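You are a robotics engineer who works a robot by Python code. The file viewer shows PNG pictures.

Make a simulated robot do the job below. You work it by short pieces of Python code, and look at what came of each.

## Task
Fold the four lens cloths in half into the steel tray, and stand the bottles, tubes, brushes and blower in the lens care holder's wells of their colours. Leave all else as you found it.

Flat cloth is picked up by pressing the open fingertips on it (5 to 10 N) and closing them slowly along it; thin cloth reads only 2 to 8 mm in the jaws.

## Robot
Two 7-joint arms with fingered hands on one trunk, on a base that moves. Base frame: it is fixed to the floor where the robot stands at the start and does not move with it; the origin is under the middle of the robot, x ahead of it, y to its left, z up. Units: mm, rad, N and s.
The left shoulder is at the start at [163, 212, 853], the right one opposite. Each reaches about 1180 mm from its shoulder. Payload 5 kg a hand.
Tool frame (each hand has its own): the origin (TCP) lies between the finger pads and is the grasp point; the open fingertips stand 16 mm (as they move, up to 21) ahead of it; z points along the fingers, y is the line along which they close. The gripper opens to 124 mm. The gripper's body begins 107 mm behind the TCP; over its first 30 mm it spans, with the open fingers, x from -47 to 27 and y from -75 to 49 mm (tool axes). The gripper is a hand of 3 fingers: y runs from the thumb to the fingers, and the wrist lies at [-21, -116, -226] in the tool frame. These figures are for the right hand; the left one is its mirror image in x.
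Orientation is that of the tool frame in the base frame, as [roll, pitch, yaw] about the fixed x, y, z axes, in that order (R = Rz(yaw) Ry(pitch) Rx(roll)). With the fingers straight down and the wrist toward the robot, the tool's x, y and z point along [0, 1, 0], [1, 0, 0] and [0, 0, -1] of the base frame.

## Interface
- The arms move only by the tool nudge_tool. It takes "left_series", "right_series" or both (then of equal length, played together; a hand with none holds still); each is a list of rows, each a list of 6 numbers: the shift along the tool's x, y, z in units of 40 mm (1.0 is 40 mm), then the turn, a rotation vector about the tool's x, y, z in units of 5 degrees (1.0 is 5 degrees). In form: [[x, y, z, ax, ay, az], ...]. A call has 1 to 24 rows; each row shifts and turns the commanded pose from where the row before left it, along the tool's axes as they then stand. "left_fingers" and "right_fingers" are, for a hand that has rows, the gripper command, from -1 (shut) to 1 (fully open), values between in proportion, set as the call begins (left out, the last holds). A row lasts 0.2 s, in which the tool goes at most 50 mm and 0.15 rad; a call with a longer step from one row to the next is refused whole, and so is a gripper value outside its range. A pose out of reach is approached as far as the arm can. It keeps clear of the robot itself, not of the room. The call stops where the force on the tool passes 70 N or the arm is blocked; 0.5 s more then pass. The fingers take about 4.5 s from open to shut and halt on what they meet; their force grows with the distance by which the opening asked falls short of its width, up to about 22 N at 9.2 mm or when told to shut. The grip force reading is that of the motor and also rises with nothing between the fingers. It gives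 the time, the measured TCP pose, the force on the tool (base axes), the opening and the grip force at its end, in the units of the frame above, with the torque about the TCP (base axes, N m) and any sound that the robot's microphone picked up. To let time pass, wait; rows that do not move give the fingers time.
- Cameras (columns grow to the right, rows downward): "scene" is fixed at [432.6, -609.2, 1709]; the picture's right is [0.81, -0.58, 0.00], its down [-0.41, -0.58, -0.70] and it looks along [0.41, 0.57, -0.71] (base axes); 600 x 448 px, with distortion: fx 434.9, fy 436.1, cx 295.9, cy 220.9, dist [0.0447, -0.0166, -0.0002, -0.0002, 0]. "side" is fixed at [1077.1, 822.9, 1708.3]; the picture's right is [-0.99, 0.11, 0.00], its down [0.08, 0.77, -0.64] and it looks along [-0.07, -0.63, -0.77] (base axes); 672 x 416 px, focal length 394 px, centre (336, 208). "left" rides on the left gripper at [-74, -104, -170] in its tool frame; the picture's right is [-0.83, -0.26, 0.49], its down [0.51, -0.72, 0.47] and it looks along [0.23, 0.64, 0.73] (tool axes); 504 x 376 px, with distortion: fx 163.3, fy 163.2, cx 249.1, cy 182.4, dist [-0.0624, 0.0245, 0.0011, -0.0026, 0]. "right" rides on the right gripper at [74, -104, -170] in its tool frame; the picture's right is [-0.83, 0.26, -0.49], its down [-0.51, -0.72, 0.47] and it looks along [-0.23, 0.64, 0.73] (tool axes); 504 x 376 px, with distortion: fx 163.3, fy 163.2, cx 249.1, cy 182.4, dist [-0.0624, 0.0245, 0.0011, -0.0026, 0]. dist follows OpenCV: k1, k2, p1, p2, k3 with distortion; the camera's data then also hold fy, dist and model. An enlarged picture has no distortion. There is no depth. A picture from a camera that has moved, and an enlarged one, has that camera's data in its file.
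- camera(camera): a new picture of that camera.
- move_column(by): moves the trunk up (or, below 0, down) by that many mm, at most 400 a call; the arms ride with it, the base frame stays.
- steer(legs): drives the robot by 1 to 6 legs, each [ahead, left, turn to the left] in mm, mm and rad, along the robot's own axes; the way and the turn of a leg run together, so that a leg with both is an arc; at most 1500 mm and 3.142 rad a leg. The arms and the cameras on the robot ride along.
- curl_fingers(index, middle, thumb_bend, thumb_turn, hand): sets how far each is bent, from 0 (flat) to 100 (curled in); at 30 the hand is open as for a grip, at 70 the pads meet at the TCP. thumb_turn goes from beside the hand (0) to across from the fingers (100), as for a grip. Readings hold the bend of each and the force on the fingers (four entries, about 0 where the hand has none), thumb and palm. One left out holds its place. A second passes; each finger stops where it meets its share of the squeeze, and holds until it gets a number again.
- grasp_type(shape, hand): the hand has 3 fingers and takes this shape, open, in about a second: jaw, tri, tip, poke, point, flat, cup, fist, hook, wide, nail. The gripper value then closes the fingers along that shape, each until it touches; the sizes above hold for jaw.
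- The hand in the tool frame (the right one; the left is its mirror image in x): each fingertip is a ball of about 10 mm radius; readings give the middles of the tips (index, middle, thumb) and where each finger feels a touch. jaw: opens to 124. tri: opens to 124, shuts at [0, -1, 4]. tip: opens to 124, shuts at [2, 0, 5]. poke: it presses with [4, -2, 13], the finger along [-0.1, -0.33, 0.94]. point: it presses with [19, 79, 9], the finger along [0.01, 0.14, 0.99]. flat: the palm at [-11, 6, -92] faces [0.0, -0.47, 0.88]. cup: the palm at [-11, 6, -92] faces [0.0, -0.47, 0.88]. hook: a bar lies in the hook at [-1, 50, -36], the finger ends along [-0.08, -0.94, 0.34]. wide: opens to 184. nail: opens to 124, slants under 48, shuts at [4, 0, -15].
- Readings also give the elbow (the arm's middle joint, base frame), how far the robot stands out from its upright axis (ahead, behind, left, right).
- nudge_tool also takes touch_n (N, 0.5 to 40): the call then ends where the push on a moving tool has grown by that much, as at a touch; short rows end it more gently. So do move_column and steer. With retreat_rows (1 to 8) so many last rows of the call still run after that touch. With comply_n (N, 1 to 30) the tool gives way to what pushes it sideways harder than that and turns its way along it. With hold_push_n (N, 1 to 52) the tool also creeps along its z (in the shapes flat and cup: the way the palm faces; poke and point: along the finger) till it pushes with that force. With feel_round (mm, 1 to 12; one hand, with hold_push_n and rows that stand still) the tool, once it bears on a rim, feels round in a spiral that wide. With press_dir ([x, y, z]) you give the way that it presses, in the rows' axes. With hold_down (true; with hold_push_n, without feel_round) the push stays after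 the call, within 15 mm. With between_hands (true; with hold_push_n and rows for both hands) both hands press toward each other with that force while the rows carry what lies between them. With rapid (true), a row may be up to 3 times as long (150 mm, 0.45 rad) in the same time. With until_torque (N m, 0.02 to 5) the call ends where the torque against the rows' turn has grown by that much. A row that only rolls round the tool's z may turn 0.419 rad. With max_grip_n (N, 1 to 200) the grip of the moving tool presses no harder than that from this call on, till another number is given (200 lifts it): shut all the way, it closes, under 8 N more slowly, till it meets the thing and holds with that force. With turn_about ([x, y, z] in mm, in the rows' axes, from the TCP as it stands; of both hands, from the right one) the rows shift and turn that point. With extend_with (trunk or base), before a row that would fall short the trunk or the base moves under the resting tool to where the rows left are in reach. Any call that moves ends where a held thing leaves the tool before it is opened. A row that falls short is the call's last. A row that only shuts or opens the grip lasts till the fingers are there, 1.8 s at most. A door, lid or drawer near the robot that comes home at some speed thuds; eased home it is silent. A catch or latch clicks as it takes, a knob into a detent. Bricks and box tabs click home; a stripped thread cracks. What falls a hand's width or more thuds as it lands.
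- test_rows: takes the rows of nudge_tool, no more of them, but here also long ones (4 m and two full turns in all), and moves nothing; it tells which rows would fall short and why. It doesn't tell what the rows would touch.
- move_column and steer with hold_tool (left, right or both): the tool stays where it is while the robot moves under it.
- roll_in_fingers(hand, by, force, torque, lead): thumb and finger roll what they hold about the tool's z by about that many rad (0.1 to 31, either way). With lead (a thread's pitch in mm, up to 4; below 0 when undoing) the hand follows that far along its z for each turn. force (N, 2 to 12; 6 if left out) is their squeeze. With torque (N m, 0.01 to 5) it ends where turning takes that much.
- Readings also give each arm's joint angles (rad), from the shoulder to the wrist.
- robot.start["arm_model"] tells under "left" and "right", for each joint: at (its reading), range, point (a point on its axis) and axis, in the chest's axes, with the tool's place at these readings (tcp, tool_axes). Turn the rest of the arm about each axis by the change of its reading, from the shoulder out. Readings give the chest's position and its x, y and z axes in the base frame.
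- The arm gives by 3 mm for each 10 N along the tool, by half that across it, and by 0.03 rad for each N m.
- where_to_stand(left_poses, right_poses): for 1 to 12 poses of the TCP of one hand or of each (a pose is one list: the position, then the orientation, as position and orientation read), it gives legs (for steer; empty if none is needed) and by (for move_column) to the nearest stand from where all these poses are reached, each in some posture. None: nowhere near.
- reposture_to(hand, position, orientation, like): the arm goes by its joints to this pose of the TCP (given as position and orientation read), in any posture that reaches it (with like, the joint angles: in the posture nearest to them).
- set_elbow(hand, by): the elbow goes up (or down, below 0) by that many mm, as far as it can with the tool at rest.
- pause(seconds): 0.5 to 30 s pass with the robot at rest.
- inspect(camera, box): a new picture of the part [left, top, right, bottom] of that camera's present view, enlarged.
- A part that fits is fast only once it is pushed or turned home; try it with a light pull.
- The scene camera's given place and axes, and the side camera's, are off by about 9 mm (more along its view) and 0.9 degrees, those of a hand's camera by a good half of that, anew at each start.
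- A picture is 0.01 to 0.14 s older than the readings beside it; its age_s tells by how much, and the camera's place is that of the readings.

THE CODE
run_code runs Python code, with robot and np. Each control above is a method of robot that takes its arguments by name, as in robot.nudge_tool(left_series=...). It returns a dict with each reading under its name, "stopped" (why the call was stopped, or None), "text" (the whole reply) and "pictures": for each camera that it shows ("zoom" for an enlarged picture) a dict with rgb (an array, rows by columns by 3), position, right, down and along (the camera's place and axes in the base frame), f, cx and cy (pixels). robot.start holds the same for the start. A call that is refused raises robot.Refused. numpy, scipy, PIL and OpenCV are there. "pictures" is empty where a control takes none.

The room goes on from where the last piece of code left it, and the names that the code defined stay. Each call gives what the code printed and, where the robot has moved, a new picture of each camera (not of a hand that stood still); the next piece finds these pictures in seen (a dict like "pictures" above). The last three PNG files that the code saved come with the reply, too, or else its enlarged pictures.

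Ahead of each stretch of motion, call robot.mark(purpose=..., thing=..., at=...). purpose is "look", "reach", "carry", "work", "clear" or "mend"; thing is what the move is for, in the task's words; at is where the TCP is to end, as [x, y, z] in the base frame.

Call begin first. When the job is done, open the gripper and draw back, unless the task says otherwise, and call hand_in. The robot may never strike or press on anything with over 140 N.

Request:
begin()

```text
The code runs in /workdir/runs/start0.
t: 0.0
left_position: [635.8, 350.0, 1005.7]
left_orientation: [-3.136, 0.001, 1.576]
left_wrist_force: [0.0, 0.0, 0.0]
left_torque: [0.0, 0.0, 0.0]
left_width: 123.9
left_grasp_force: 0.0
left_shape: jaw
left_bend: [30.0, 30.0, 30.0, 97.0]
left_finger forces: [0.0, 0.1, 0.0, 0.0, 0.0, 0.0]
left_fingertips: [[-9.2, 70.8, 4.7], [16.4, 72.4, 5.4], [0.1, -72.3, 1.5]]
left_joint angles: [2.791, 1.222, -1.08, 2.035, 1.613, -1.843, 0.803]
left_elbow: [333.9, 650.9, 943.1]
right_position: [629.3, -150.1, 1019.2]
right_orientation: [3.141, -0.004, 1.563]
right_wrist_force: [0.0, 0.0, 0.0]
right_torque: [0.0, 0.0, 0.0]
right_width: 123.7
right_grasp_force: 0.1
right_shape: jaw
right_bend: [30.0, 30.0, 30.0, 97.0]
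right_finger forces: [0.0, 0.0, 0.0, 0.1, 0.0, 0.1]
right_fingertips: [[9.0, 71.2, 3.8], [-16.1, 72.4, 5.0], [0.5, -72.2, 2.4]]
right_joint angles: [2.833, 0.84, -1.082, 2.082, -1.529, 1.93, -1.916]
right_elbow: [466.2, -546.0, 1014.0]
trunk travel left (down, up): [-55.0, 509.0]
robot x, y, heading: [-0.6, 0.8, -0.0]
stands out: [730.0, 300.0, 740.0, 640.0]
chest position: [148.8, 0.0, 867.5]
chest axes: [[0.6805, 0.0, -0.7327], [-0.0001, 1.0, 0.0], [0.7327, 0.0001, 0.6805]]
at 0 s; pictures: scene, right, left, side
```

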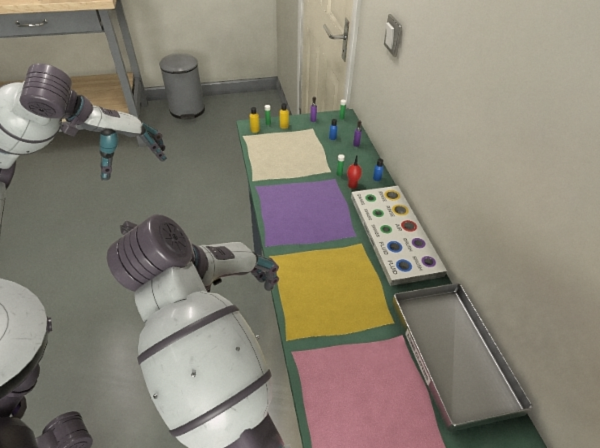

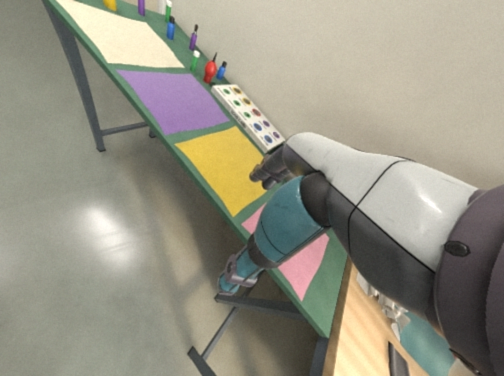

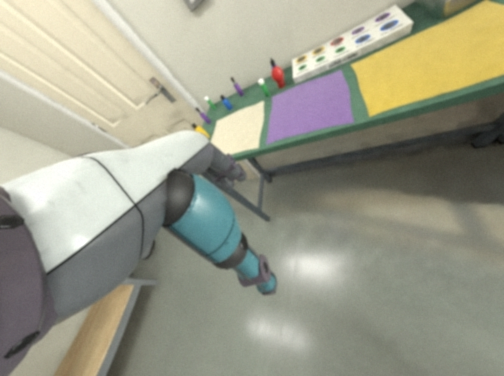

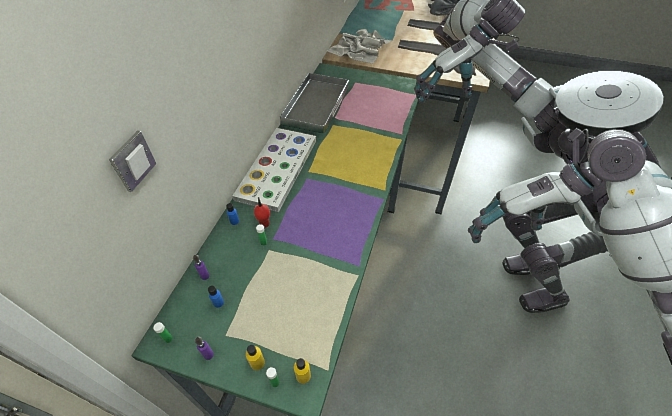

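```python
import json
print(robot.start.keys())
for k,v in robot.start['pictures'].items():
    print(k,{a:(b if a!='rgb' else b.shape) for a,b in v.items()})
print(robot.start['arm_model'])
from PIL import Image
Z={}
def insp(cam,box,name=None):
    r=robot.inspect(camera=cam,box=box)
    p=r['pictures']['zoom']
    if name:
        Z[name]=p
        Image.fromarray(p['rgb']).save(name+'.png')
    return p
p=insp('scene',[230,80,400,210],'s1')
print({a:(b if a!='rgb' else b.shape) for a,b in p.items()})
p=insp('scene',[335,175,465,295],'s2')
p=insp('scene',[380,270,550,440],'s3')
```

```text
dict_keys(['stopped', 'text', 't', 'left_position', 'left_orientation', 'left_wrist_force', 'left_torque', 'left_width', 'left_grasp_force', 'left_shape', 'left_bend', 'left_finger forces', 'left_fingertips', 'left_joint angles', 'left_elbow', 'right_position', 'right_orientation', 'right_wrist_force', 'right_torque', 'right_width', 'right_grasp_force', 'right_shape', 'right_bend', 'right_finger forces', 'right_fingertips', 'right_joint angles', 'right_elbow', 'trunk travel left (down, up)', 'robot x, y, heading', 'stands out', 'chest position', 'chest axes', 'pictures', 'arm_model'])
scene {'position': array([ 432.6, -609.2, 1709. ]), 'right': array([ 0.8111, -0.5849,  0.    ]), 'down': array([-0.415 , -0.5755, -0.7047]), 'along': array([ 0.4122,  0.5716, -0.7095]), 'f': 434.9, 'cx': 295.9, 'cy': 220.9, 'fy': 436.1, 'dist': array([ 0.0447, -0.0166, -0.0002, -0.0002,  0.    ]), 'model': 'radial', 'age_s': 0.04, 'rgb': (448, 600, 3)}
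right {'position': array([ 527.4,  -75.3, 1190. ]), 'right': array([ 0.2557, -0.8332,  0.4904]), 'down': array([-0.7251, -0.5008, -0.4726]), 'along': array([ 0.6394, -0.2348, -0.7322]), 'f': 163.3, 'cx': 249.1, 'cy': 182.4, 'fy': 163.2, 'dist': array([-0.0624,  0.0245,  0.0011, -0.0026,  0.    ]), 'model': 'radial', 'age_s': 0.046, 'rgb': (376, 504, 3)}
left {'position': array([ 532.3,  276. , 1175.9]), 'right': array([-0.2601, -0.8326, -0.4892]), 'down': array([-0.7261,  0.5026, -0.4693]), 'along': array([ 0.6365,  0.2332, -0.7352]), 'f': 163.3, 'cx': 249.1, 'cy': 182.4, 'fy': 163.2, 'dist': array([-0.0624,  0.0245,  0.0011, -0.0026,  0.    ]), 'model': 'radial', 'age_s': 0.026, 'rgb': (376, 504, 3)}
side {'position': array([1077.1,  822.9, 1708.3]), 'right': array([-0.994 ,  0.1098,  0.    ]), 'down': array([ 0.0845,  0.7652, -0.6382]), 'along': array([-0.0701, -0.6343, -0.7699]), 'f': 393.8, 'cx': 336.0, 'cy': 208.0, 'age_s': 0.037, 'rgb': (416, 672, 3)}
{'left': {'at': [2.79148, 1.22225, -1.08071, 2.03453, 1.61303, -1.84254, 0.80233], 'range': [[-1.15192, 2.96706], [-0.40143, 2.56563], [-2.56563, 2.56563], [0.03491, 2.51327], [-2.86234, 2.86234], [-2.00713, 2.00713], [-3.00197, 3.00197]], 'point': [[20.0, 127.9, 0.0], [20.0, 211.7, 0.0], [36.8, 346.6, 46.0], [70.4, 650.6, 187.2], [44.3, 578.4, 311.2], [-13.8, 371.3, 520.7], [40.9, 371.4, 514.8]], 'axis': [[0.0, -1.0, 0.0], [-0.9393, 0.0, 0.343], [-0.1171, -0.9399, -0.3208], [0.9805, -0.1607, 0.1129], [0.1934, 0.6898, -0.6977], [-0.0757, -0.6985, -0.7116], [-0.9942, -0.0017, 0.1074]], 'slides': [False, False, False, False, False, False, False], 'tcp': [229.9, 350.1, 451.0], 'tool_axes': [[-0.0022, 1.0, -0.0046], [0.6841, 0.0049, 0.7294], [0.7294, -0.0015, -0.6841]]}, 'right': {'at': [2.83197, 0.83898, -1.08228, 2.0827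, -1.52943, 1.92999, -1.9169], 'range': [[-1.15192, 2.96706], [-0.40143, 2.56563], [-2.56563, 2.56563], [0.03491, 2.51327], [-2.86234, 2.86234], [-2.00713, 2.00713], [-3.00197, 3.00197]], 'point': [[20.0, -128.0, 0.0], [20.0, -211.7, 0.0], [49.2, -318.5, 91.3], [108.5, -546.5, 332.1], [66.1, -435.2, 416.2], [-28.5, -171.3, 523.8], [26.2, -171.4, 518.2]], 'axis': [[0.0, -1.0, 0.0], [0.9524, 0.0, -0.3047], [0.2036, -0.744, 0.6364], [-0.9474, -0.3136, -0.0636], [-0.315, 0.8788, 0.3585], [-0.0957, 0.3464, -0.9332], [0.9947, -0.0016, -0.1026]], 'slides': [False, False, False, False, False, False, False], 'tcp': [215.6, -150.0, 455.3], 'tool_axes': [[0.0023, 1.0, 0.0074], [0.6806, -0.007, 0.7326], [0.7327, 0.0033, -0.6806]]}}
{'position': array([ 432.6, -609.2, 1709. ]), 'right': array([ 0.8111, -0.5849,  0.    ]), 'down': array([-0.415 , -0.5755, -0.7047]), 'along': array([ 0.4122,  0.5716, -0.7095]), 'f': 1505.4, 'cx': 234.1, 'cy': 484.1, 'age_s': 0.04, 'rgb': (447, 600, 3)}
at 0 s; pictures: s1.png, s2.png, s3.png
```

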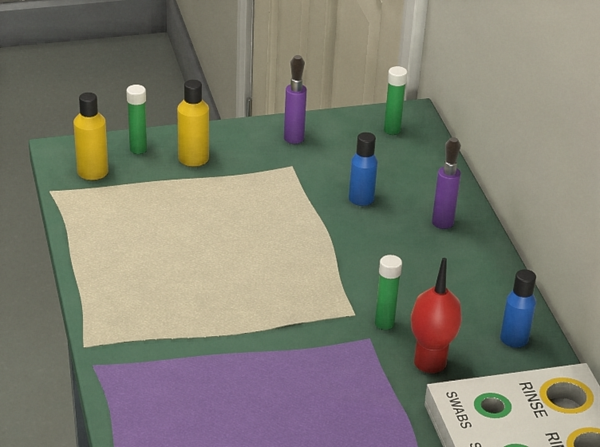

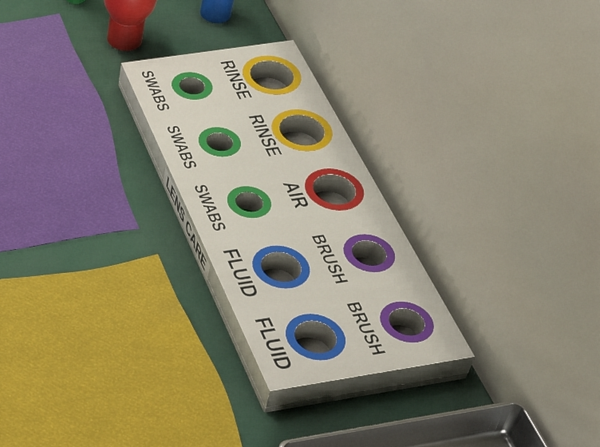

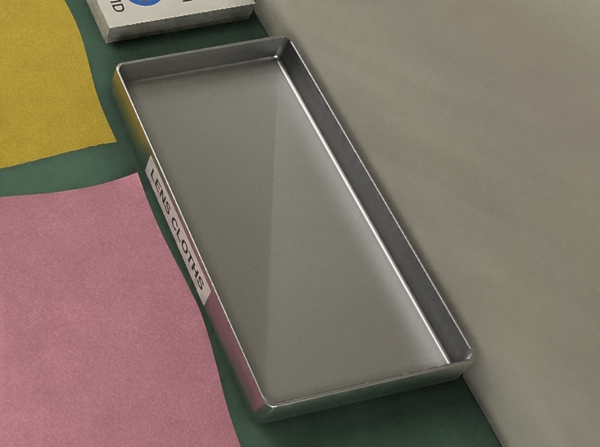

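```python
p=insp('side',[125,290,335,416],'d1')
p=insp('side',[180,115,350,290],'d2')
p=insp('side',[270,55,430,200],'d3')
```

```text
at 0 s; pictures: d1.png, d2.png, d3.png
```

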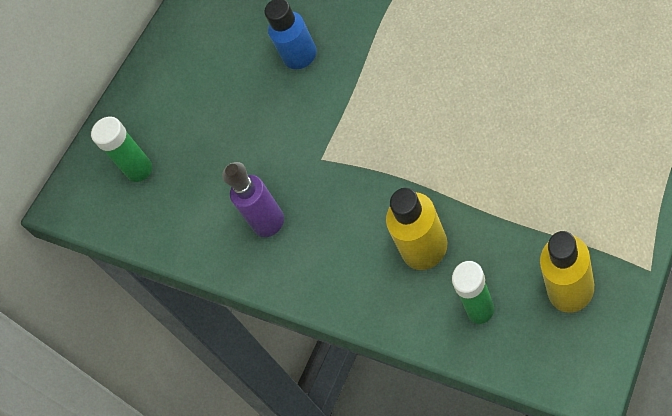

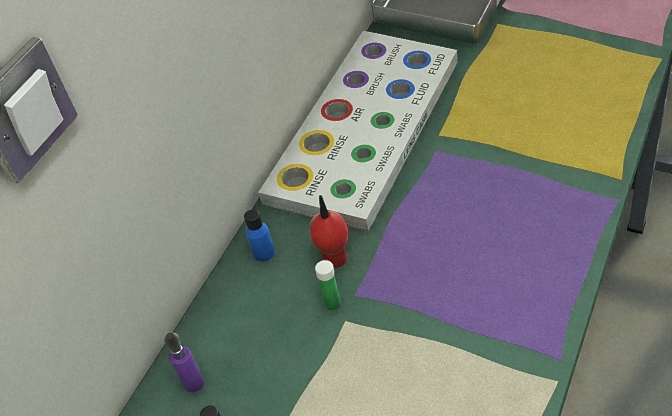

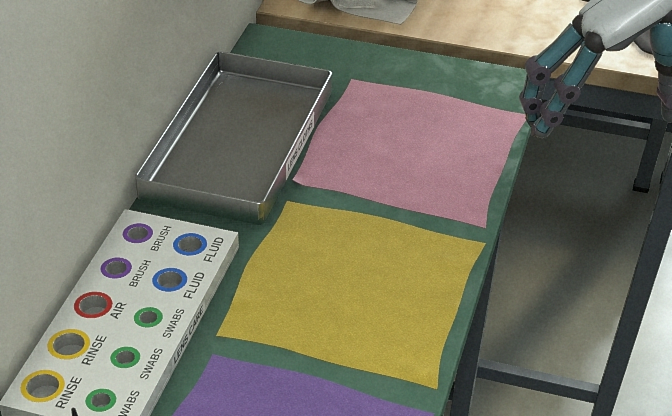

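```python
import cv2
from scipy.spatial.transform import Rotation as Rot
from scipy.optimize import least_squares
np.set_printoptions(precision=1,suppress=True,linewidth=160)
def Rc(p): 
    M=np.array([p['right'],p['down'],p['along']],float)
    U,_,Vt=np.linalg.svd(M); return U@Vt
def nrm(p,u,v):
    if 'dist' in p:
        K=np.array([[p['f'],0,p['cx']],[0,p['fy'],p['cy']],[0,0,1]])
        q=cv2.undistortPointsIter(np.array([[[u,v]]],float),K,np.array(p['dist']),None,None,(3,100,1e-9))[0,0]
        return np.array([q[0],q[1],1])
    return np.array([(u-p['cx'])/p['f'],(v-p['cy'])/p['f'],1])
def ray(p,u,v):
    d=Rc(p).T@nrm(p,u,v); return np.array(p['position'],float),d/np.linalg.norm(d)
def proj(p,X):
    X=np.atleast_2d(np.array(X,float)); c=(X-p['position'])@Rc(p).T
    if 'dist' in p:
        K=np.array([[p['f'],0,p['cx']],[0,p['fy'],p['cy']],[0,0,1]])
        return cv2.projectPoints(c,np.zeros(3),np.zeros(3),K,np.array(p['dist']))[0][:,0]
    return c[:,:2]/c[:,2:]*p['f']+[p['cx'],p['cy']]
def tri(*obs):
    A=np.zeros((3,3));b=np.zeros(3);rs=[]
    for p,u,v in obs:
        o,d=ray(p,u,v);M=np.eye(3)-np.outer(d,d);A+=M;b+=M@o;rs.append((o,M))
    X=np.linalg.solve(A,b)
    return X,[round(float(np.linalg.norm(M@(X-o))),1) for o,M in rs]
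def onz(p,u,v,z):
    o,d=ray(p,u,v);return o+d*(z-o[2])/d[2]
C={
'wY1':[('s2',272,75),('d2',295,177)],
'wY2':[('s2',302,130),('d2',317,142)],
'wR':[('s2',334,189),('d2',337,110)],
'wP1':[('s2',369,253),('d2',356,79)],
'wP2':[('s2',406,322),('d2',374,50)],
'wG1':[('s2',192,86),('d2',343,189)],
'wG2':[('s2',220,142),('d2',363.5,153.5)],
'wG3':[('s2',249,202),('d2',383,120)],
'wB1':[('s2',281,267),('d2',400,89)],
'wB2':[('s2',315,337),('d2',417,60)],
'cream_fl':[('s1',293,167),('d1',322,159)],
'cream_nl':[('s1',50,191),('d1',651,269)],
'cream_fr':[('s1',354,315),('d2',346,322)],
'cream_nr':[('s1',85,346),('d2',557,381)],
'pur_fl':[('s1',370,340),('d2',357,295)],
'pur_nl':[('s1',94,366),('d2',561,357)],
'pur_fr':[('s2',138,229),('d2',435,152)],
'yel_fl':[('s2',158,255),('d2',440,134)],
'yel_fr':[('s3',116,142),('d3',287,201)],
'pink_fl':[('s3',138,172),('d3',294,181)],
'tab_fl':[('s1',430,98),('d1',22,222)],
'Y1top':[('s1',88,97),('d1',562,246)],
'Y2top':[('s1',193,85),('d1',404,202)],
'G1top':[('s1',136,90),('d1',468,275)],
'P1top':[('s1',298,57),('d1',234,168)],
'G2top':[('s1',398,72),('d1',108,130)],
'B1top':[('s1',366,138),('d1',277,9)],
'P2top':[('s1',453,140),('d2',172,337)],
'G3top':[('s1',391,261),('d2',324,268)],
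'Rtop':[('s1',444,259),('d2',322,197)],
'B2top':[('s1',525,276),('d2',251,215)],
'tray_nl':[('s3',116,66),('d3',262,203)],
'tray_fl':[('s3',288,38),('d3',138,178)],
'tray_fr':[('s3',472,357),('d3',219,53)],
'tray_nr':[('s3',266,407),('d3',331,71)],
}
for k,o in C.items():
    print(k,*tri(*[(Z[n],u,v) for n,u,v in o]))
```

```text
wY1 [1245.1   11.8  838.3] [7.6, 7.6]
wY2 [1219.   -47.5  837.6] [7.6, 7.6]
wR [1193.6 -106.3  836.1] [7.6, 7.6]
wP1 [1167.8 -166.2  835.2] [7.8, 7.8]
wP2 [1141.7 -225.8  834.3] [8.1, 8.1]
wG1 [1184.5   39.2  838.5] [8.5, 8.5]
wG2 [1158.8  -20.3  837.4] [8.2, 8.2]
wG3 [1132.3  -79.6  836.8] [8.2, 8.2]
wB1 [1107.3 -139.   835.2] [8.7, 8.7]
wB2 [1081.3 -198.2  833.7] [8.6, 8.6]
cream_fl [1282.6  449.6  822.8] [8.9, 8.9]
cream_nl [1052.2  553.2  825.8] [12.1, 12.1]
cream_fr [1182.8  223.5  818.5] [9.4, 9.4]
cream_nr [953.9 326.5 821.4] [12.4, 12.4]
pur_fl [1171.   186.7  818.2] [8.5, 8.5]
pur_nl [945.3 297.5 821.8] [12.3, 12.3]
pur_fr [1065.9  -36.7  812.1] [9.9, 9.9]
yel_fl [1057.7  -66.9  815. ] [9.3, 9.3]
yel_fr [ 955.7 -297.1  808.3] [9.7, 9.7]
pink_fl [ 945.  -331.   813.3] [7.7, 7.7]
tab_fl [1488.8  471.   822.3] [6.8, 6.8]
Y1top [1108.   560.2  912.3] [11.0, 11.0]
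Y2top [1207.2  521.2  911. ] [9.6, 9.6]
G1top [1168.   566.2  897. ] [10.6, 10.6]
P1top [1315.3  490.6  920.8] [7.6, 7.6]
G2top [1411.3  443.1  893.6] [6.8, 6.8]
B1top [1305.6  364.7  893.2] [8.3, 8.3]
P2top [1345.5  286.7  915.3] [6.2, 6.2]
G3top [1198.5  198.2  889.5] [8.1, 8.1]
Rtop [1196.5  132.2  932. ] [6.8, 6.8]
B2top [1282.6  112.9  888.5] [8.0, 8.0]
tray_nl [ 991.1 -252.6  843.7] [9.0, 9.0]
tray_fl [1140.7 -321.4  841.8] [5.9, 5.9]
tray_fr [1022.2 -595.4  836.6] [7.0, 7.0]
tray_nr [ 870.3 -530.3  837.9] [10.1, 10.1]
at 0 s; pictures: none, as the robot has not moved
```

```python
p=insp('right',[200,70,295,160],'r1')
p=insp('right',[90,0,240,110],'r2')
p=insp('left',[280,0,420,100],'l1')
```

```text
at 0 s; pictures: r1.png, r2.png, l1.png
```

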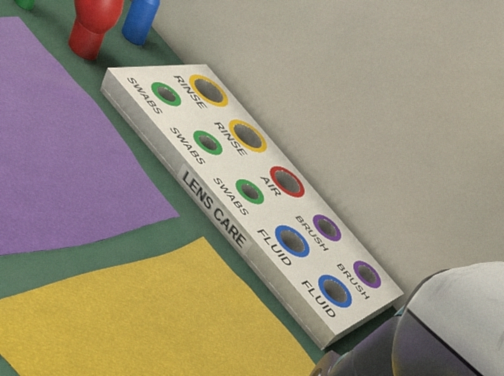

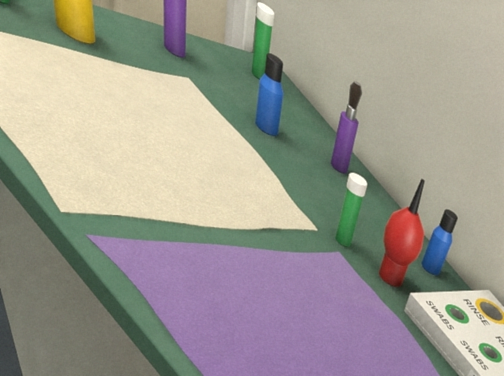

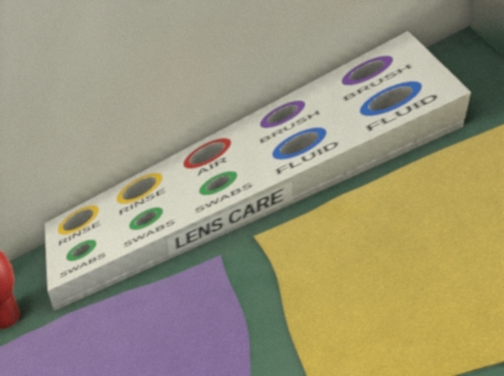

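```python
def Rt(o): return Rot.from_euler('xyz',o).as_matrix()
S=robot.start
def tips(r,h): return np.array(r[h+'_position'])+np.array(r[h+'_fingertips'])@Rt(r[h+'_orientation']).T
from PIL import ImageDraw
def draw(p,pts,name,col=(255,0,0),r=3):
    im=Image.fromarray(p['rgb']).copy();d=ImageDraw.Draw(im)
    for u,v in proj(p,pts): d.ellipse([u-r,v-r,u+r,v+r],outline=col)
    im.save(name+'.png')
T=np.vstack([tips(S,'left'),tips(S,'right')])
p=insp('scene',[85,110,185,190]);Z['sh']=p;draw(p,T,'a');print(proj(p,T))
p=insp('side',[455,180,545,250]);Z['dh']=p;draw(p,T,'b');print(proj(p,T))
p=insp('side',[400,45,490,110]);Z['dh2']=p;draw(p,T,'c');print(proj(p,T))
```

```text
[[ 493.   277.5]
 [ 473.7  251.2]
 [ 187.7  374.6]
 [1039.4  923.3]
 [1081.3  970.7]
 [ 686.5 1138.7]]
[[ 203.6  304.4]
 [ 222.7  361.9]
 [ 583.9  282.6]
 [-102.5 -488.4]
 [-117.5 -515.1]
 [ 171.2 -517.5]]
[[ 545.3 1191.9]
 [ 566.  1253.7]
 [ 954.9 1168.4]
 [ 215.7  338. ]
 [ 199.5  309.2]
 [ 510.5  306.7]]
at 0 s; pictures: a.png, b.png, c.png
```

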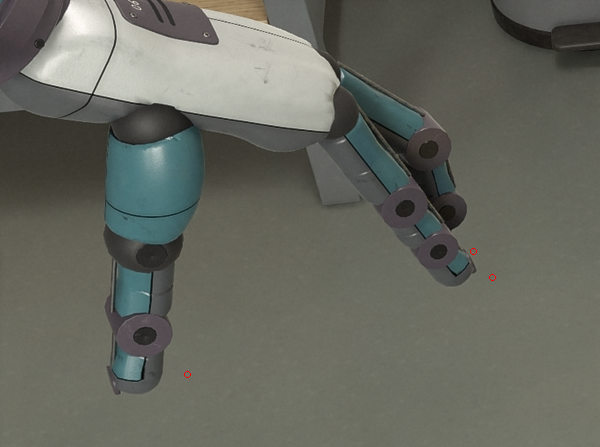

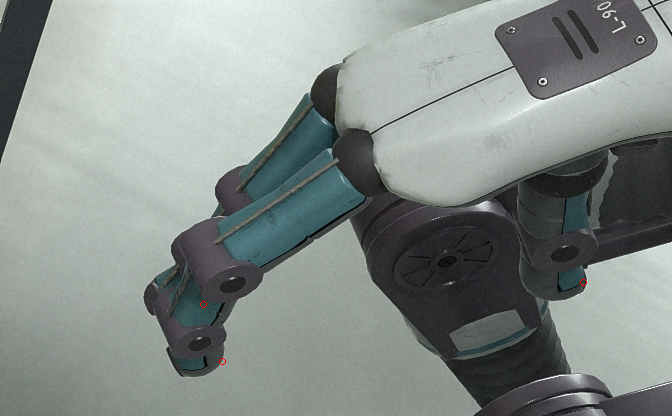

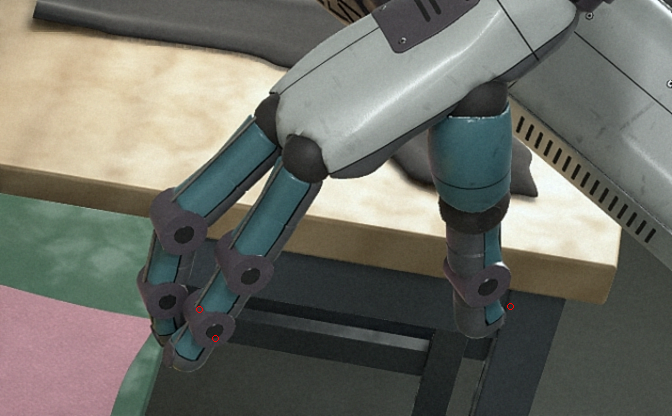

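```python
CAM={'s':'scene','d':'side','r':'right','l':'left'}
OBS=[] # (picture name,u,v,point,sigma px)
for k,o in C.items():
    for n,u,v in o: OBS.append((n,u,v,k,1.5 if k[0]=='w' else 2.5))
def add(n,d,s=1.5):
    for k,(u,v) in d.items(): OBS.append((n,u,v,k,s))
add('r1',dict(wY1=(208,90),wY2=(247,135.5),wR=(286.5,181.5),wP1=(326.5,228),wP2=(367.5,274),wG1=(166,94),wG2=(207,142.5),wG3=(249.5,191.5),wB1=(292,241),wB2=(335,291),pur_fr=(179,216),yel_fl=(205,237),h_nl=(107.5,68),h_fl=(205,65),h_fr=(404,293),h_nr=(336,334)))
add('r2',dict(cream_fl=(188,78),cream_fr=(316,230),cream_nr=(62,211),pur_nl=(88,235),pur_fl=(339,252),Rtop=(422,181),G3top=(357,179),G2top=(266,8)),2.5)
add('l1',dict(wY1=(78.5,219.5),wY2=(140,188),wR=(207.5,153.5),wP1=(283,114),wP2=(367,71),wG1=(81,250.5),wG2=(146,218.5),wG3=(218,183.5),wB1=(299.5,143),wB2=(391,99),pur_fr=(220,256),yel_fl=(254,236),h_nl=(49,292),h_fl=(45,222),h_fr=(408,32),h_nr=(470,92)))
add('s2',dict(h_nl=(121,63),h_fl=(292,41),h_fr=(474,357),h_nr=(268,391)))
add('d2',dict(h_nl=(368,220),h_fl=(259,193),h_fr=(367,32),h_nr=(457,50)))
add('sh',dict(Lt=(139,372),Li=(453,267)),4)
add('dh',dict(Lm=(198,355),Lt=(557,277)),4)
add('dh2',dict(Ri=(190,349),Rm=(168,325),Rt=(480,316)),4)
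KNOWN={'Li':(T[0],'l0'),'Lm':(T[1],'l0'),'Lt':(T[2],'l0'),'Ri':(T[3],'r0'),'Rm':(T[4],'r0'),'Rt':(T[5],'r0')}
POSE={'r1':'r0','r2':'r0','l1':'l0'}
PLANES={'hold':([k for k in C if k[0]=='w']+['h_nl','h_fl','h_fr','h_nr'],0.2),
 'cloth':([k for k in C if k.split('_')[0] in('cream','pur','yel','pink')],1.2),
 'rim':([k for k in C if k.startswith('tray')],1.0)}
def corr(n,E=None,p=None):
    E=E or EST
    p=dict(p or Z[n]); e=E['cam'][CAM[n[0]]]; R=Rc(p)
    pos=np.array(p['position'])+R.T@e[:3]; R2=Rot.from_rotvec(e[3:]).as_matrix()@R
    if n in POSE and POSE[n] in E['pose']:
        a=E['pose'][POSE[n]]; pos=pos+a[:3]; R2=R2@Rot.from_rotvec(a[3:]).as_matrix().T
    p['position']=pos;p['right'],p['down'],p['along']=R2
    return p
def BA(verbose=True):
    global EST
    pts=sorted({o[3] for o in OBS}); cams=list(CAM.values()); poses=sorted({POSE[o[0]] for o in OBS if o[0] in POSE}|{v[1] for v in KNOWN.values()}); pl=list(PLANES)
    X0=[]
    for k in pts:
        ob=[(Z[n],u,v) for n,u,v,kk,s in OBS if kk==k]
        X0.append(KNOWN[k][0] if k in KNOWN else (tri(*ob)[0] if len(ob)>1 else onz(*ob[0],820)))
    x0=np.r_[np.zeros(6*len(cams)+6*len(poses)),[820]*len(pl),np.ravel(X0)]
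    def un(x):
        i=0;E={'cam':{},'pose':{},'pl':{},'pt':{}}
        for c in cams: E['cam'][c]=x[i:i+6]*[1,1,1,.001,.001,.001];i+=6
        for c in poses: E['pose'][c]=x[i:i+6]*[1,1,1,.001,.001,.001];i+=6
        for c in pl: E['pl'][c]=x[i];i+=1
        for c in pts: E['pt'][c]=x[i:i+3];i+=3
        return E
    by={}
    for o in OBS: by.setdefault(o[0],[]).append(o)
    def f(x,rep=False):
        E=un(x);r=[]
        for n,os_ in by.items():
            p=corr(n,E);e=proj(p,[E['pt'][o[3]] for o in os_])-[[o[1],o[2]] for o in os_]
            if rep: print(n,'rms px',np.sqrt((e**2).mean()).round(2),[(o[3],ee.round(1).tolist()) for o,ee in zip(os_,e) if np.abs(ee).max()>2*o[4]])
            r.append((e/np.array([[o[4]] for o in os_])).ravel())
        for c in cams:
            s=1 if c in('scene','side') else .55
            r.append(E['cam'][c]/(s*np.array([5,5,8,.009,.009,.009])))
        for c in poses: r.append(E['pose'][c]/np.array([2,2,2,.004,.004,.004]))
        for k,(X,ps) in KNOWN.items():
            if k in E['pt']: r.append((E['pt'][k]-X-(E['pose'][ps][:3]))/1.0)
        for c,(ks,s) in PLANES.items(): r.append([(E['pt'][k][2]-E['pl'][c])/s for k in ks if k in E['pt']])
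        return np.concatenate(r)
    s=least_squares(f,x0,loss='soft_l1',f_scale=2);EST=un(s.x)
    if verbose:
        f(s.x,True)
        for g in('cam','pose'):
            for c,e in EST[g].items(): print(c,e[:3],np.degrees(e[3:]).round(2).tolist())
        print(EST['pl'])
BA()
P=EST['pt']
for k in P: print(k,P[k])
```

```text
s2 rms px 0.38 []
d2 rms px 0.75 []
s1 rms px 0.47 []
d1 rms px 0.38 []
s3 rms px 0.7 []
d3 rms px 1.06 []
r1 rms px 0.41 []
r2 rms px 0.7 []
l1 rms px 0.49 []
sh rms px 2.03 []
dh rms px 1.3 []
dh2 rms px 1.8 []
scene [1.1 0.1 9.8] [0.02, -0.72, -0.09]
side [ 1.8  0.2 -7.5] [-0.23, -0.29, -0.59]
right [1.2 1.8 0.8] [0.08, -0.27, 0.4]
left [-0.6 -1.1  1.3] [0.02, 0.06, 0.05]
l0 [ 0.5 -0.2  1.2] [0.01, -0.02, 0.05]
r0 [-0.6 -0.3 -1.1] [-0.33, 0.02, 0.06]
{'hold': np.float64(841.0020221826732), 'cloth': np.float64(818.6876948525278), 'rim': np.float64(850.9403035725173)}
B1top [1311.8  352.1  889.8]
B2top [1283.5   99.4  889.4]
G1top [1176.7  557.6  890.7]
G2top [1420.   430.2  889.2]
G3top [1200.8  185.7  889. ]
Li [ 707.4  341.1 1002.1]
Lm [ 708.6  366.2 1001.3]
Lt [ 563.6  349.6 1005.6]
P1top [1323.6  479.5  915.2]
P2top [1350.2  273.   913.3]
Ri [ 699.7 -141.9 1014.4]
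Rm [ 701.3 -166.9 1012.7]
Rt [ 556.4 -149.3 1015.7]
Rtop [1197.5  118.8  932.5]
Y1top [1115.9  552.1  906.3]
Y2top [1215.3  511.5  905.1]
cream_fl [1290.3  438.3  818.6]
cream_fr [1185.6  211.3  818.5]
cream_nl [1060.3  545.7  819. ]
cream_nr [958.1 318.9 818.9]
h_fl [1288.3   19.3  841. ]
h_fr [1150.3 -282.9  841. ]
h_nl [1155.9   80.2  841. ]
h_nr [1018.4 -222.2  841. ]
pink_fl [ 941.6 -337.5  819.2]
pur_fl [1173.6  175.1  818.7]
pur_fr [1063.   -47.4  817.8]
pur_nl [949.6 290.6 819.2]
tab_fl [1498.8  458.3  817.3]
tray_fl [1134.7 -330.8  850.9]
tray_fr [1012.4 -598.3  850.9]
tray_nl [ 986.6 -260.8  851. ]
tray_nr [ 862.4 -532.2  850.9]
wB1 [1103.6 -149.8  841. ]
wB2 [1076.5 -208.4  841. ]
wG1 [1184.2   27.   841. ]
wG2 [1157.4  -31.9  841. ]
wG3 [1130.3  -90.6  841. ]
wP1 [1163.9 -177.4  841. ]
wP2 [1137.  -235.9  841. ]
wR [1190.7 -118.3  841. ]
wY1 [1244.6   -0.9  841. ]
wY2 [1217.5  -59.8  841. ]
yel_fl [1057.2  -76.5  818.5]
yel_fr [ 950.5 -304.2  818.5]
at 0 s; pictures: none, as the robot has not moved
```

```python
TH=-0.429
RT=Rot.from_euler('z',TH).as_matrix()
def B(u,v=None,z=None):
    return RT@np.array(u if v is None else [u,v,z],float)
def Tb(X): return np.array(X)@RT
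def ortho(p,u0,u1,v0,v1,z,s=1.0,grid=50,name=None):
    # up = +u, left = +v
    us=np.arange(u1,u0,-1/s);vs=np.arange(v1,v0,-1/s)
    V,U=np.meshgrid(vs,us);X=np.stack([U,V,np.full_like(U,z)],-1).reshape(-1,3)@RT.T
    q=proj(p,X).reshape(U.shape+(2,)).astype(np.float32)
    im=cv2.remap(np.ascontiguousarray(p['rgb']),q[...,0],q[...,1],cv2.INTER_CUBIC)
    raw=im.copy()
    if grid:
        for u in np.arange(np.ceil(u0/grid)*grid,u1,grid):
            y=int((u1-u)*s);im[y:y+1]=(im[y:y+1]*.6+100).astype(np.uint8);cv2.putText(im,str(int(u)),(0,y),0,.35,(255,255,255))
        for v in np.arange(np.ceil(v0/grid)*grid,v1,grid):
            x=int((v1-v)*s);im[:,x:x+1]=(im[:,x:x+1]*.6+100).astype(np.uint8);cv2.putText(im,str(int(v)),(x,10),0,.35,(255,255,255))
    if name: Image.fromarray(im).save(name+'.png')
    return im if grid else raw
for k in P: print(k,Tb(P[k]))
ortho(corr('d',p=S['pictures']['side']),650,1250,-350,1150,818,0.9,name='a')
ortho(corr('s',p=S['pictures']['scene']),650,1250,-350,1150,818,0.9,name='b');
```

```text
B1top [1046.5  865.9  889.8]
B2top [1125.9  624.3  889.4]
G1top [838.2 996.5 890.7]
G2top [1112.4  981.9  889.2]
G3top [1014.8  668.4  889. ]
Li [ 501.4  604.4 1002.1]
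Lm [ 492.   627.8 1001.3]
Lt [ 367.1  552.3 1005.6]
P1top [1004.2  986.6  915.2]
P2top [1114.3  809.9  913.3]
Ri [ 695.3  162.  1014.4]
Rm [ 707.2  139.9 1012.7]
Rt [ 568.1   95.7 1015.7]
Rtop [1039.5  606.2  932.5]
Y1top [785.1 966.3 906.3]
Y2top [892.4 970.7 905.1]
cream_fl [991.1 935.3 818.6]
cream_fr [990.3 685.4 818.5]
cream_nl [737.3 937.3 819. ]
cream_nr [738.7 688.5 818.9]
h_fl [1163.5  553.4  841. ]
h_fr [1163.8  221.2  841. ]
h_nl [1017.8  553.7  841. ]
h_nr [1018.5  221.6  841. ]
pink_fl [996.7  84.7 819.2]
pur_fl [994.4 647.4 818.7]
pur_fr [986.4 399.  817.8]
pur_nl [742.6 659.3 819.2]
tab_fl [1172.3 1040.2  817.3]
tray_fl [1169.5  171.1  850.9]
tray_fr [1169.5 -122.9  850.9]
tray_nl [1005.7  173.2  851. ]
tray_nr [1005.6 -125.2  850.9]
wB1 [1065.9  322.9  841. ]
wB2 [1065.6  258.3  841. ]
wG1 [1065.7  517.1  841. ]
wG2 [1065.8  452.4  841. ]
wG3 [1065.6  387.8  841. ]
wP1 [1132.2  322.8  841. ]
wP2 [1132.1  258.4  841. ]
wR [1132.   387.7  841. ]
wY1 [1132.2  516.9  841. ]
wY2 [1132.1  452.1  841. ]
yel_fl [993.2 370.2 818.5]
yel_fr [990.9 118.7 818.5]
at 0 s; pictures: a.png, b.png
```

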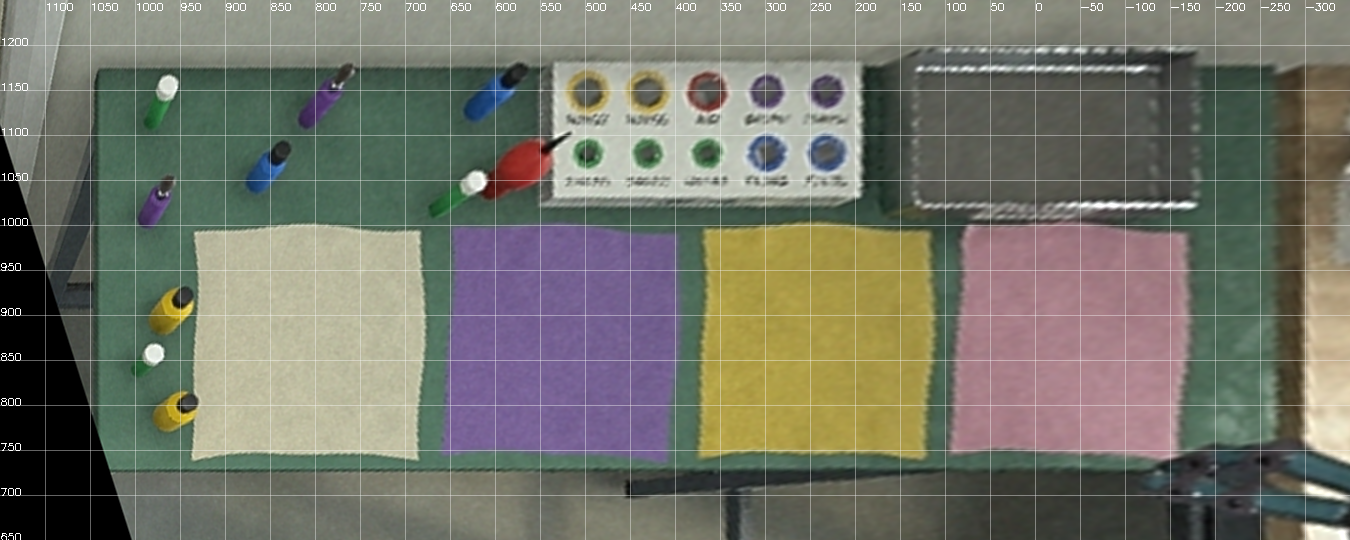

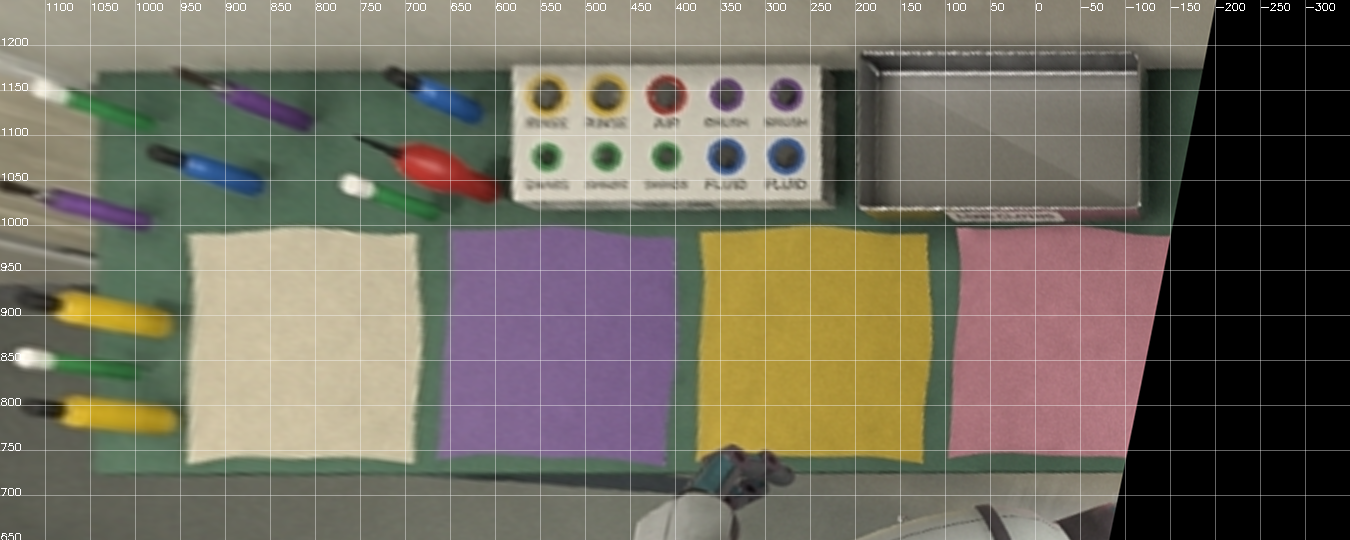

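```python
def boxfor(p,pts,m=4):
    q=proj(p,pts);H,W=p['rgb'].shape[:2]
    return [int(max(0,q[:,0].min()-m)),int(max(0,q[:,1].min()-m)),int(min(W,q[:,0].max()+m)),int(min(H,q[:,1].max()+m))]
FIX={'d':corr('d',p=S['pictures']['side']),'s':corr('s',p=S['pictures']['scene'])}
def look(c,u0,u1,v0,v1,z,s=2,name=None,grid=25,z1=None):
    pts=[B(u,v,zz) for u in(u0,u1) for v in(v0,v1) for zz in (z,z1 or z)]
    p=corr(c,p=insp(CAM[c],boxfor(FIX[c],pts)))
    return p,ortho(p,u0,u1,v0,v1,z,s,grid,name)
def cloth_outline(c,vc):
    p,im=look(c,715,1010,vc-145,vc+145,818.6,2,grid=0)
    lab=cv2.cvtColor(cv2.GaussianBlur(im,(0,0),1.5),cv2.COLOR_RGB2LAB).astype(float)
    ref=np.median(lab[200:400,200:400].reshape(-1,3),0); tab=np.median(lab[100:500,:12].reshape(-1,3),0)
    m=(np.linalg.norm((lab-ref)*[.5,1,1],axis=2)<np.linalg.norm((lab-tab)*[.5,1,1],axis=2)).astype(np.uint8)
    n,l=cv2.connectedComponents(m);m=l==l[300,290]
    out={}
    for dv in(110,90,70,0,-70,-90,-110):
        col=m[:,int((145-dv)*2)];i=np.where(col)[0]
        out[dv]=(1010-i.max()/2,1010-i.min()/2,1010-(i.max()+i.min())/4)
    row=np.where(m[int((1010-868)*2)])[0]
    print(c,vc,'v at mid',vc+145-row.min()/2,vc+145-row.max()/2,out)
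    return im
ims=[cloth_outline('d',vc) for vc in(812,528,246,-37)]
ims2=[cloth_outline('s',vc) for vc in(812,528,246,-37)]
Image.fromarray(np.vstack([np.hstack(ims),np.hstack(ims2)])).resize((1600,814)).save('a.png')
insp('scene',[365,5,425,65],'s4');insp('side',[95,120,175,200],'d4')
```

```text
d 812 v at mid 934.5 679.5 {110: (np.float64(741.0), np.float64(992.0), np.float64(866.5)), 90: (np.float64(744.5), np.float64(992.5), np.float64(868.5)), 70: (np.float64(746.0), np.float64(993.5), np.float64(869.75)), 0: (np.float64(744.5), np.float64(999.5), np.float64(872.0)), -70: (np.float64(745.0), np.float64(992.5), np.float64(868.75)), -90: (np.float64(743.0), np.float64(991.0), np.float64(867.0)), -110: (np.float64(740.5), np.float64(991.5), np.float64(866.0))}
d 528 v at mid 653.5 397.5 {110: (np.float64(746.5), np.float64(996.0), np.float64(871.25)), 90: (np.float64(748.5), np.float64(996.0), np.float64(872.25)), 70: (np.float64(749.0), np.float64(996.0), np.float64(872.5)), 0: (np.float64(745.0), np.float64(1000.0), np.float64(872.5)), -70: (np.float64(742.5), np.float64(990.5), np.float64(866.5)), -90: (np.float64(739.0), np.float64(988.5), np.float64(863.75)), -110: (np.float64(736.0), np.float64(988.0), np.float64(862.0))}
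d 246 v at mid 371.5 116.0 {110: (np.float64(743.5), np.float64(993.5), np.float64(868.5)), 90: (np.float64(746.0), np.float64(994.0), np.float64(870.0)), 70: (np.float64(747.5), np.float64(995.0), np.float64(871.25)), 0: (np.float64(745.5), np.float64(1000.0), np.float64(872.75)), -70: (np.float64(745.0), np.float64(992.0), np.float64(868.5)), -90: (np.float64(742.5), np.float64(990.5), np.float64(866.5)), -110: (np.float64(739.5), np.float64(990.5), np.float64(865.0))}
d -37 v at mid 90.0 -166.0 {110: (np.float64(747.5), np.float64(997.5), np.float64(872.5)), 90: (np.float64(749.5), np.float64(996.5), np.float64(873.0)), 70: (np.float64(750.0), np.float64(996.5), np.float64(873.25)), 0: (np.float64(745.5), np.float64(1000.5), np.float64(873.0)), -70: (np.float64(742.5), np.float64(991.0), np.float64(866.75)), -90: (np.float64(739.5), np.float64(989.0), np.float64(864.25)), -110: (np.float64(739.0), np.float64(988.5), np.float64(863.75))}
s 812 v at mid 936.0 680.0 {110: (np.float64(739.0), np.float64(990.5), np.float64(864.75)), 90: (np.float64(742.5), np.float64(991.0), np.float64(866.75)), 70: (np.float64(744.0), np.float64(992.0), np.float64(868.0)), 0: (np.float64(742.5), np.float64(998.0), np.float64(870.25)), -70: (np.float64(743.0), np.float64(991.0), np.float64(867.0)), -90: (np.float64(741.0), np.float64(989.5), np.float64(865.25)), -110: (np.float64(738.0), np.float64(990.0), np.float64(864.0))}
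s 528 v at mid 653.5 396.5 {110: (np.float64(744.5), np.float64(995.0), np.float64(869.75)), 90: (np.float64(746.5), np.float64(994.5), np.float64(870.5)), 70: (np.float64(747.0), np.float64(995.0), np.float64(871.0)), 0: (np.float64(743.0), np.float64(999.0), np.float64(871.0)), -70: (np.float64(740.5), np.float64(989.5), np.float64(865.0)), -90: (np.float64(737.5), np.float64(987.5), np.float64(862.5)), -110: (np.float64(734.0), np.float64(986.5), np.float64(860.25))}
s 246 v at mid 370.5 114.5 {110: (np.float64(749.5), np.float64(992.5), np.float64(871.0)), 90: (np.float64(757.5), np.float64(993.0), np.float64(875.25)), 70: (np.float64(748.0), np.float64(994.0), np.float64(871.0)), 0: (np.float64(744.0), np.float64(999.0), np.float64(871.5)), -70: (np.float64(743.5), np.float64(991.5), np.float64(867.5)), -90: (np.float64(741.5), np.float64(990.0), np.float64(865.75)), -110: (np.float64(738.5), np.float64(990.0), np.float64(864.25))}
s -37 v at mid 88.5 -131.0 {110: (np.float64(745.5), np.float64(996.5), np.float64(871.0)), 90: (np.float64(748.0), np.float64(996.0), np.float64(872.0)), 70: (np.float64(748.5), np.float64(996.0), np.float64(872.25)), 0: (np.float64(744.5), np.float64(1000.0), np.float64(872.25)), -70: (np.float64(751.0), np.float64(990.5), np.float64(870.75)), -90: (np.float64(848.5), np.float64(988.5), np.float64(918.5)), -110: (np.float64(946.0), np.float64(987.5), np.float64(966.75))}
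at 0 s; pictures: a.png, s4.png, d4.png
```

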